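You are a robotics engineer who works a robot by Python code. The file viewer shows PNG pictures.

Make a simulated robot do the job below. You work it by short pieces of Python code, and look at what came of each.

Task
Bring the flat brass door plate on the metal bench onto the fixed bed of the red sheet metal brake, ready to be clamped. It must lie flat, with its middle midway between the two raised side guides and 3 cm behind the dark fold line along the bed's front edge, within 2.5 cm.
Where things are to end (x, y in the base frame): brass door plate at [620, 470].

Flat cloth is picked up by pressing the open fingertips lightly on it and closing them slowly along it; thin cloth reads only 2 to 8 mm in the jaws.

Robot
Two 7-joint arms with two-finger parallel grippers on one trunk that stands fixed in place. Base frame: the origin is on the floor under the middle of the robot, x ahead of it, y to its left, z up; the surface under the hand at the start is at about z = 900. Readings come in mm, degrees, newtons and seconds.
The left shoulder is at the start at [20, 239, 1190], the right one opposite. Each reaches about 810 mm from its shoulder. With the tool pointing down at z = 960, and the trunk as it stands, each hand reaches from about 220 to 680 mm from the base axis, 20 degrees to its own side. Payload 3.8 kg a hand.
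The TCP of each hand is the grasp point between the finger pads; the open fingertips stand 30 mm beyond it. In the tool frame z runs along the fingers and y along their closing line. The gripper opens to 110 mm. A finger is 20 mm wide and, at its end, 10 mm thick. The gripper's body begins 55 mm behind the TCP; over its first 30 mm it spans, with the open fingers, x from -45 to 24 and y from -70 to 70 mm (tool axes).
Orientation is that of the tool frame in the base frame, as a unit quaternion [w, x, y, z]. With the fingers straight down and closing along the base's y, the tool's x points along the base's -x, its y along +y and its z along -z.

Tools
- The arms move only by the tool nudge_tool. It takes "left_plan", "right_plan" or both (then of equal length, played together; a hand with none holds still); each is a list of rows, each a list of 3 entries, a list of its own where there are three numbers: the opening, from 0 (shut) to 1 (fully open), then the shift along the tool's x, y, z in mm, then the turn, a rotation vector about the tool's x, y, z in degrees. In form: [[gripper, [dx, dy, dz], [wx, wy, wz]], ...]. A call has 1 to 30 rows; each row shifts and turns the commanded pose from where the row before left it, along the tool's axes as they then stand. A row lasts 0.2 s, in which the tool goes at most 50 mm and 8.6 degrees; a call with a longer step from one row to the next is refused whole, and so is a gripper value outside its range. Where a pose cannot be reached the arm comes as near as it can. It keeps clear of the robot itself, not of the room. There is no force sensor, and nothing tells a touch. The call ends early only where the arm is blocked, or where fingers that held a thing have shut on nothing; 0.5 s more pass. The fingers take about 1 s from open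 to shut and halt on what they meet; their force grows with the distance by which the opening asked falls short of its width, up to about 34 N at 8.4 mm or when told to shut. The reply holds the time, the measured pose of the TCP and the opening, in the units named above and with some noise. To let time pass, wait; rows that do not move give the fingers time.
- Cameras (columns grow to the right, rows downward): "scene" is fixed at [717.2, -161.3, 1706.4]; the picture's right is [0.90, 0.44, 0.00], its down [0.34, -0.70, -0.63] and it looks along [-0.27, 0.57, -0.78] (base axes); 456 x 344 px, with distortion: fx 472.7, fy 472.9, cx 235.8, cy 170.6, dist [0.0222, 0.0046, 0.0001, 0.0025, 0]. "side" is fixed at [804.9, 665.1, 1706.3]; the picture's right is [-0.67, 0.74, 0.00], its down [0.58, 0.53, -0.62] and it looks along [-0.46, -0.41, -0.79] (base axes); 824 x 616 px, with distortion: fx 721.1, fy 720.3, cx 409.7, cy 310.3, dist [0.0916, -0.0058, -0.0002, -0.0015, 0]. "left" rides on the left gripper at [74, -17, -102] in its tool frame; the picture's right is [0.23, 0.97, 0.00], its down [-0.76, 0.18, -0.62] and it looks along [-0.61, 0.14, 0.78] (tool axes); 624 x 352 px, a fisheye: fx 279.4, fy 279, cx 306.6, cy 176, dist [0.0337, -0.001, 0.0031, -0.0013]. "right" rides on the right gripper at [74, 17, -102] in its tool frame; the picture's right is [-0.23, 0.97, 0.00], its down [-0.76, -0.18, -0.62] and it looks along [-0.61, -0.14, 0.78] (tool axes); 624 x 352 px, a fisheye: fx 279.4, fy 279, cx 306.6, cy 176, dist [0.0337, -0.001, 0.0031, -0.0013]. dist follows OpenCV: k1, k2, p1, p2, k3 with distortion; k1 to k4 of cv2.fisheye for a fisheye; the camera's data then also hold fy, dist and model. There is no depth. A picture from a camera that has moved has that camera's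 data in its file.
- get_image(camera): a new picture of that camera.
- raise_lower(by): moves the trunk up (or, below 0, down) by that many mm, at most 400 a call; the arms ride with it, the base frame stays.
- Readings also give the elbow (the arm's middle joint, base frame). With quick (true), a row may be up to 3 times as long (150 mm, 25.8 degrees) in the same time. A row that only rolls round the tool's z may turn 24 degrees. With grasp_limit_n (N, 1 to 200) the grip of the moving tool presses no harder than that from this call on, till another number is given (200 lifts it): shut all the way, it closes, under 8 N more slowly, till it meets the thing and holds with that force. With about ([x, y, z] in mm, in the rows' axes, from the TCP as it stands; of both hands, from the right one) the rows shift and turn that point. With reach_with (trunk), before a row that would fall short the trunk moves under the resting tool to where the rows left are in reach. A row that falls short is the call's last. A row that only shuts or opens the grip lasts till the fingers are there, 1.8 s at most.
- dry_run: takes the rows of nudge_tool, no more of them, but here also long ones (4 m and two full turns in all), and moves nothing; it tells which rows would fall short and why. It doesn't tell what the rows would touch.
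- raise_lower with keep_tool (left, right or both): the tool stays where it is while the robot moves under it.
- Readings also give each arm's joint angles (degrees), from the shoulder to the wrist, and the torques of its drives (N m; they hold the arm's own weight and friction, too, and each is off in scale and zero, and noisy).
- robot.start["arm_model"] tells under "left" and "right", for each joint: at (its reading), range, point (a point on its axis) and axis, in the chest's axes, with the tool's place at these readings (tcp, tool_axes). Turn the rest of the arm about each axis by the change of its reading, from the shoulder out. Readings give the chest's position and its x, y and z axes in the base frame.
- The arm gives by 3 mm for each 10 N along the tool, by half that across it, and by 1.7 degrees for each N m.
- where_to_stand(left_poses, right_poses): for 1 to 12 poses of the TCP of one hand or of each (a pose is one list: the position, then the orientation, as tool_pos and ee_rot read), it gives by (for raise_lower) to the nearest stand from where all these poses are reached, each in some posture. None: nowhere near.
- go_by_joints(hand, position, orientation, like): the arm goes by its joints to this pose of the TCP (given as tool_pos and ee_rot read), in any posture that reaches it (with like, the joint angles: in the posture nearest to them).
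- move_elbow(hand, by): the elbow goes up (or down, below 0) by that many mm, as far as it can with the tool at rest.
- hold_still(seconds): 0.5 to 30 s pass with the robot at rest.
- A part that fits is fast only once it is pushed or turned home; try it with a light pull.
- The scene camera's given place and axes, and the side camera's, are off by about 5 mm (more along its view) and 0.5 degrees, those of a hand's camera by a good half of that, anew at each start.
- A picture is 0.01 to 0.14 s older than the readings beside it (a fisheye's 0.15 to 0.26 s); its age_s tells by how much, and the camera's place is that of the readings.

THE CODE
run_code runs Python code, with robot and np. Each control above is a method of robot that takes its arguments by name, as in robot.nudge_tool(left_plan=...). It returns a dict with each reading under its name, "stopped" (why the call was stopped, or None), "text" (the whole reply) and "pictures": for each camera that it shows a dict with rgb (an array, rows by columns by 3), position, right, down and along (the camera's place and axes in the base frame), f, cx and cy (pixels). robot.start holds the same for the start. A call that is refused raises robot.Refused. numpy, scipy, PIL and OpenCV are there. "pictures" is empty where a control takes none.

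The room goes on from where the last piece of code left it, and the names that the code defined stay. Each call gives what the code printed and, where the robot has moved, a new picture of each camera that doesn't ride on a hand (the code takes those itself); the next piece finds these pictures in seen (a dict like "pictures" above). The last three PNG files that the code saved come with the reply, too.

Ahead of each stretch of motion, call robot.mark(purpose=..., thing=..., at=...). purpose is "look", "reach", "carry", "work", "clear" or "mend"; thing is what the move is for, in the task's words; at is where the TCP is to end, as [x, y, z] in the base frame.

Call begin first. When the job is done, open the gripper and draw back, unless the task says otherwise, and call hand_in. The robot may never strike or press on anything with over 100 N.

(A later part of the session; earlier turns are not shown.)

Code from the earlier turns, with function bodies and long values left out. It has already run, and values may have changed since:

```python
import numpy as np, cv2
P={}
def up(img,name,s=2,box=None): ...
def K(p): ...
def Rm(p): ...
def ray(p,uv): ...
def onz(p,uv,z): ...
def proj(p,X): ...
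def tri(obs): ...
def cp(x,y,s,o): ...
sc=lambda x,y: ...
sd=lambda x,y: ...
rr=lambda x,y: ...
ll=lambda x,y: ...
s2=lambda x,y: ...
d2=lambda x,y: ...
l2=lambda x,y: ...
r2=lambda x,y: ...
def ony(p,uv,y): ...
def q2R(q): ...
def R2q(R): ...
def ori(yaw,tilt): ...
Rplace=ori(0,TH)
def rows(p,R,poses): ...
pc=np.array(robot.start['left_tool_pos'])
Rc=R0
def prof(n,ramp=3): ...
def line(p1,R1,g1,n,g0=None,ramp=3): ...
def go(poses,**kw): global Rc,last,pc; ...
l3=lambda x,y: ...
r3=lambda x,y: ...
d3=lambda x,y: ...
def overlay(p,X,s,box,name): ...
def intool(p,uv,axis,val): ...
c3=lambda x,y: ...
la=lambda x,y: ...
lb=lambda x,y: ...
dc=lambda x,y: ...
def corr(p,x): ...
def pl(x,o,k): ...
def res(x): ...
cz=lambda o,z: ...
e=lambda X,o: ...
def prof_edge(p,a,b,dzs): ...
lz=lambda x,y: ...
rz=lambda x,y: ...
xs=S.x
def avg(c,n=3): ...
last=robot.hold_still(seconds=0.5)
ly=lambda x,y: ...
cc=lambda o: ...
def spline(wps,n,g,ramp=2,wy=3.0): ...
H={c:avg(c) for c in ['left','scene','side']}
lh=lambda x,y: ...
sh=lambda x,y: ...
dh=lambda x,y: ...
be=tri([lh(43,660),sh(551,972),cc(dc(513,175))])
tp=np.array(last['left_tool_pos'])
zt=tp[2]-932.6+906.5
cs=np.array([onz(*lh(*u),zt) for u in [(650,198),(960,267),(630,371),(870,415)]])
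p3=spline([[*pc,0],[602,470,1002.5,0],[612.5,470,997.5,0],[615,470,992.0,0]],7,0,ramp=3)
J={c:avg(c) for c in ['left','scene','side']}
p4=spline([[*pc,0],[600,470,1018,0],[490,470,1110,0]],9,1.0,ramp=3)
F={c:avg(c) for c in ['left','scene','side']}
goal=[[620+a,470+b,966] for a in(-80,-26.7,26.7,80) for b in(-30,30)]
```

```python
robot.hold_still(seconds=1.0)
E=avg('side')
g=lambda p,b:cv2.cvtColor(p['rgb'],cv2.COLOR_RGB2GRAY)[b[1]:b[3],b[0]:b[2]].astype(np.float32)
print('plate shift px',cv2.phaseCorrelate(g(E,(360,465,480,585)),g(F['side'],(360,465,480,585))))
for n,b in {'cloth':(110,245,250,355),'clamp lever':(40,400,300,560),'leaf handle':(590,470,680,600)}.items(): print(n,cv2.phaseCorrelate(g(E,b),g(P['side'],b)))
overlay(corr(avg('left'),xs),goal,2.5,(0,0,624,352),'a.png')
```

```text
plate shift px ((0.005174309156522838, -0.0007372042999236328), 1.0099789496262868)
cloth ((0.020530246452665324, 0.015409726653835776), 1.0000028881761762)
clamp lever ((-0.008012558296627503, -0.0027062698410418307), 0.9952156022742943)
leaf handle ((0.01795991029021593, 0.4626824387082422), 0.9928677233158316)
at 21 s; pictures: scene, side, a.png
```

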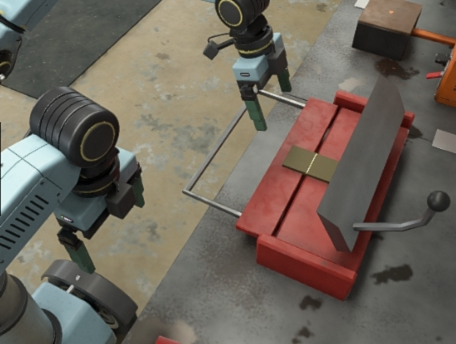

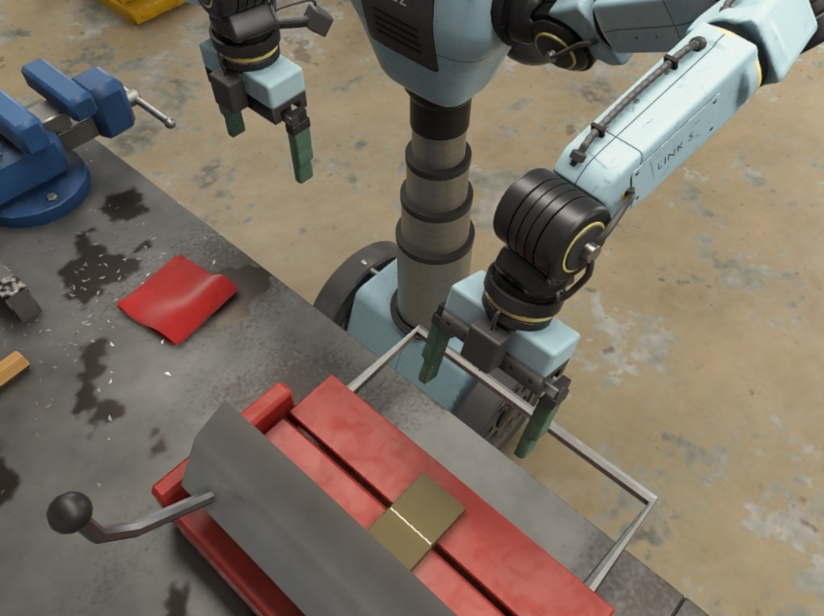

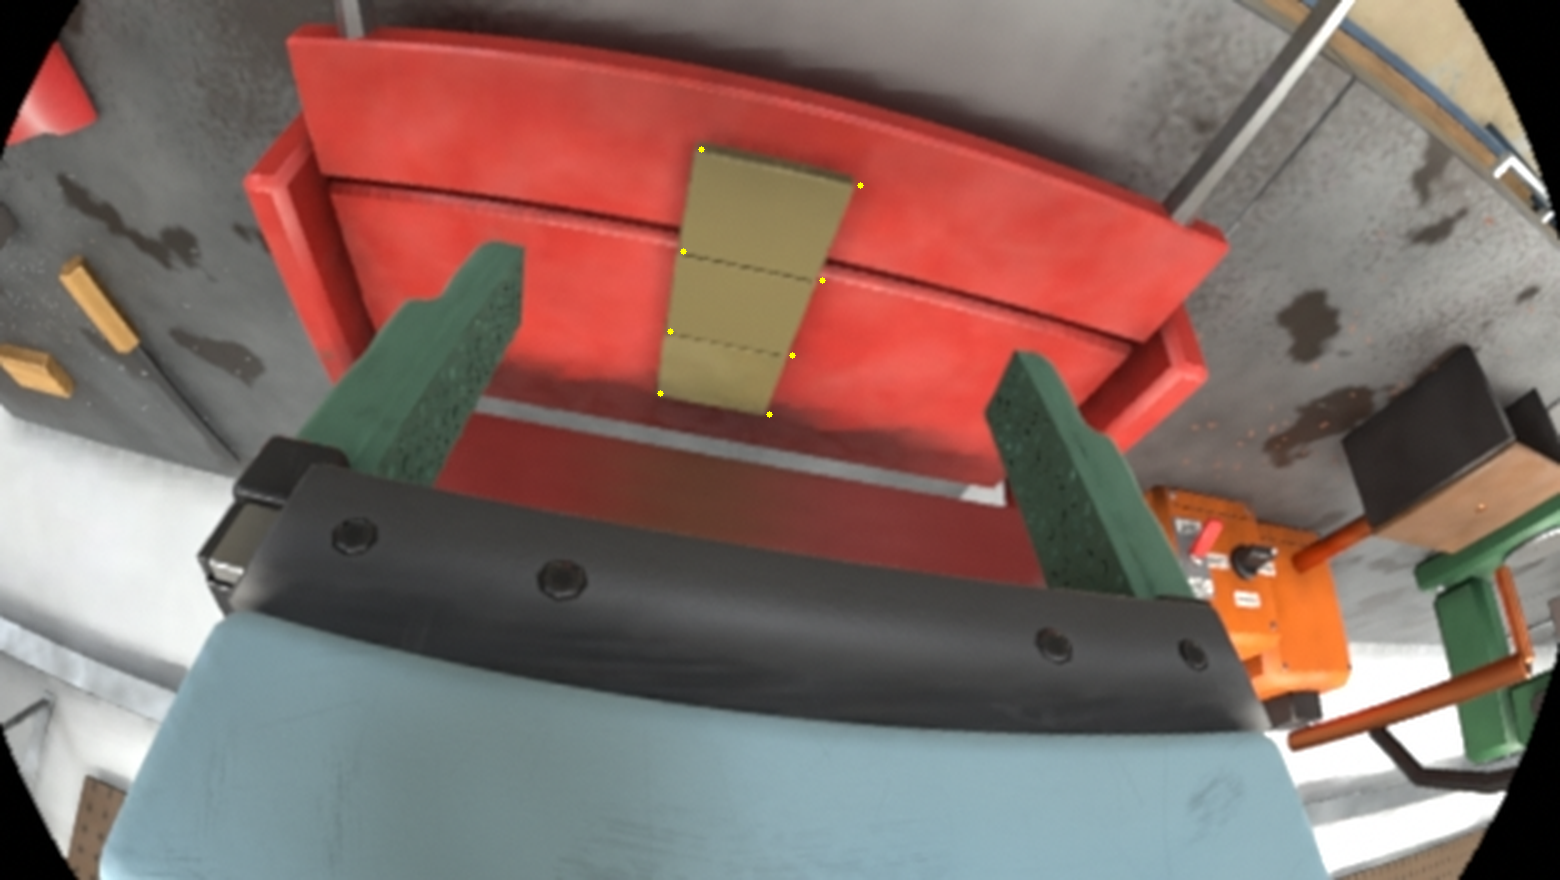

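Request:
hand_in()

```text
Handed in.
```

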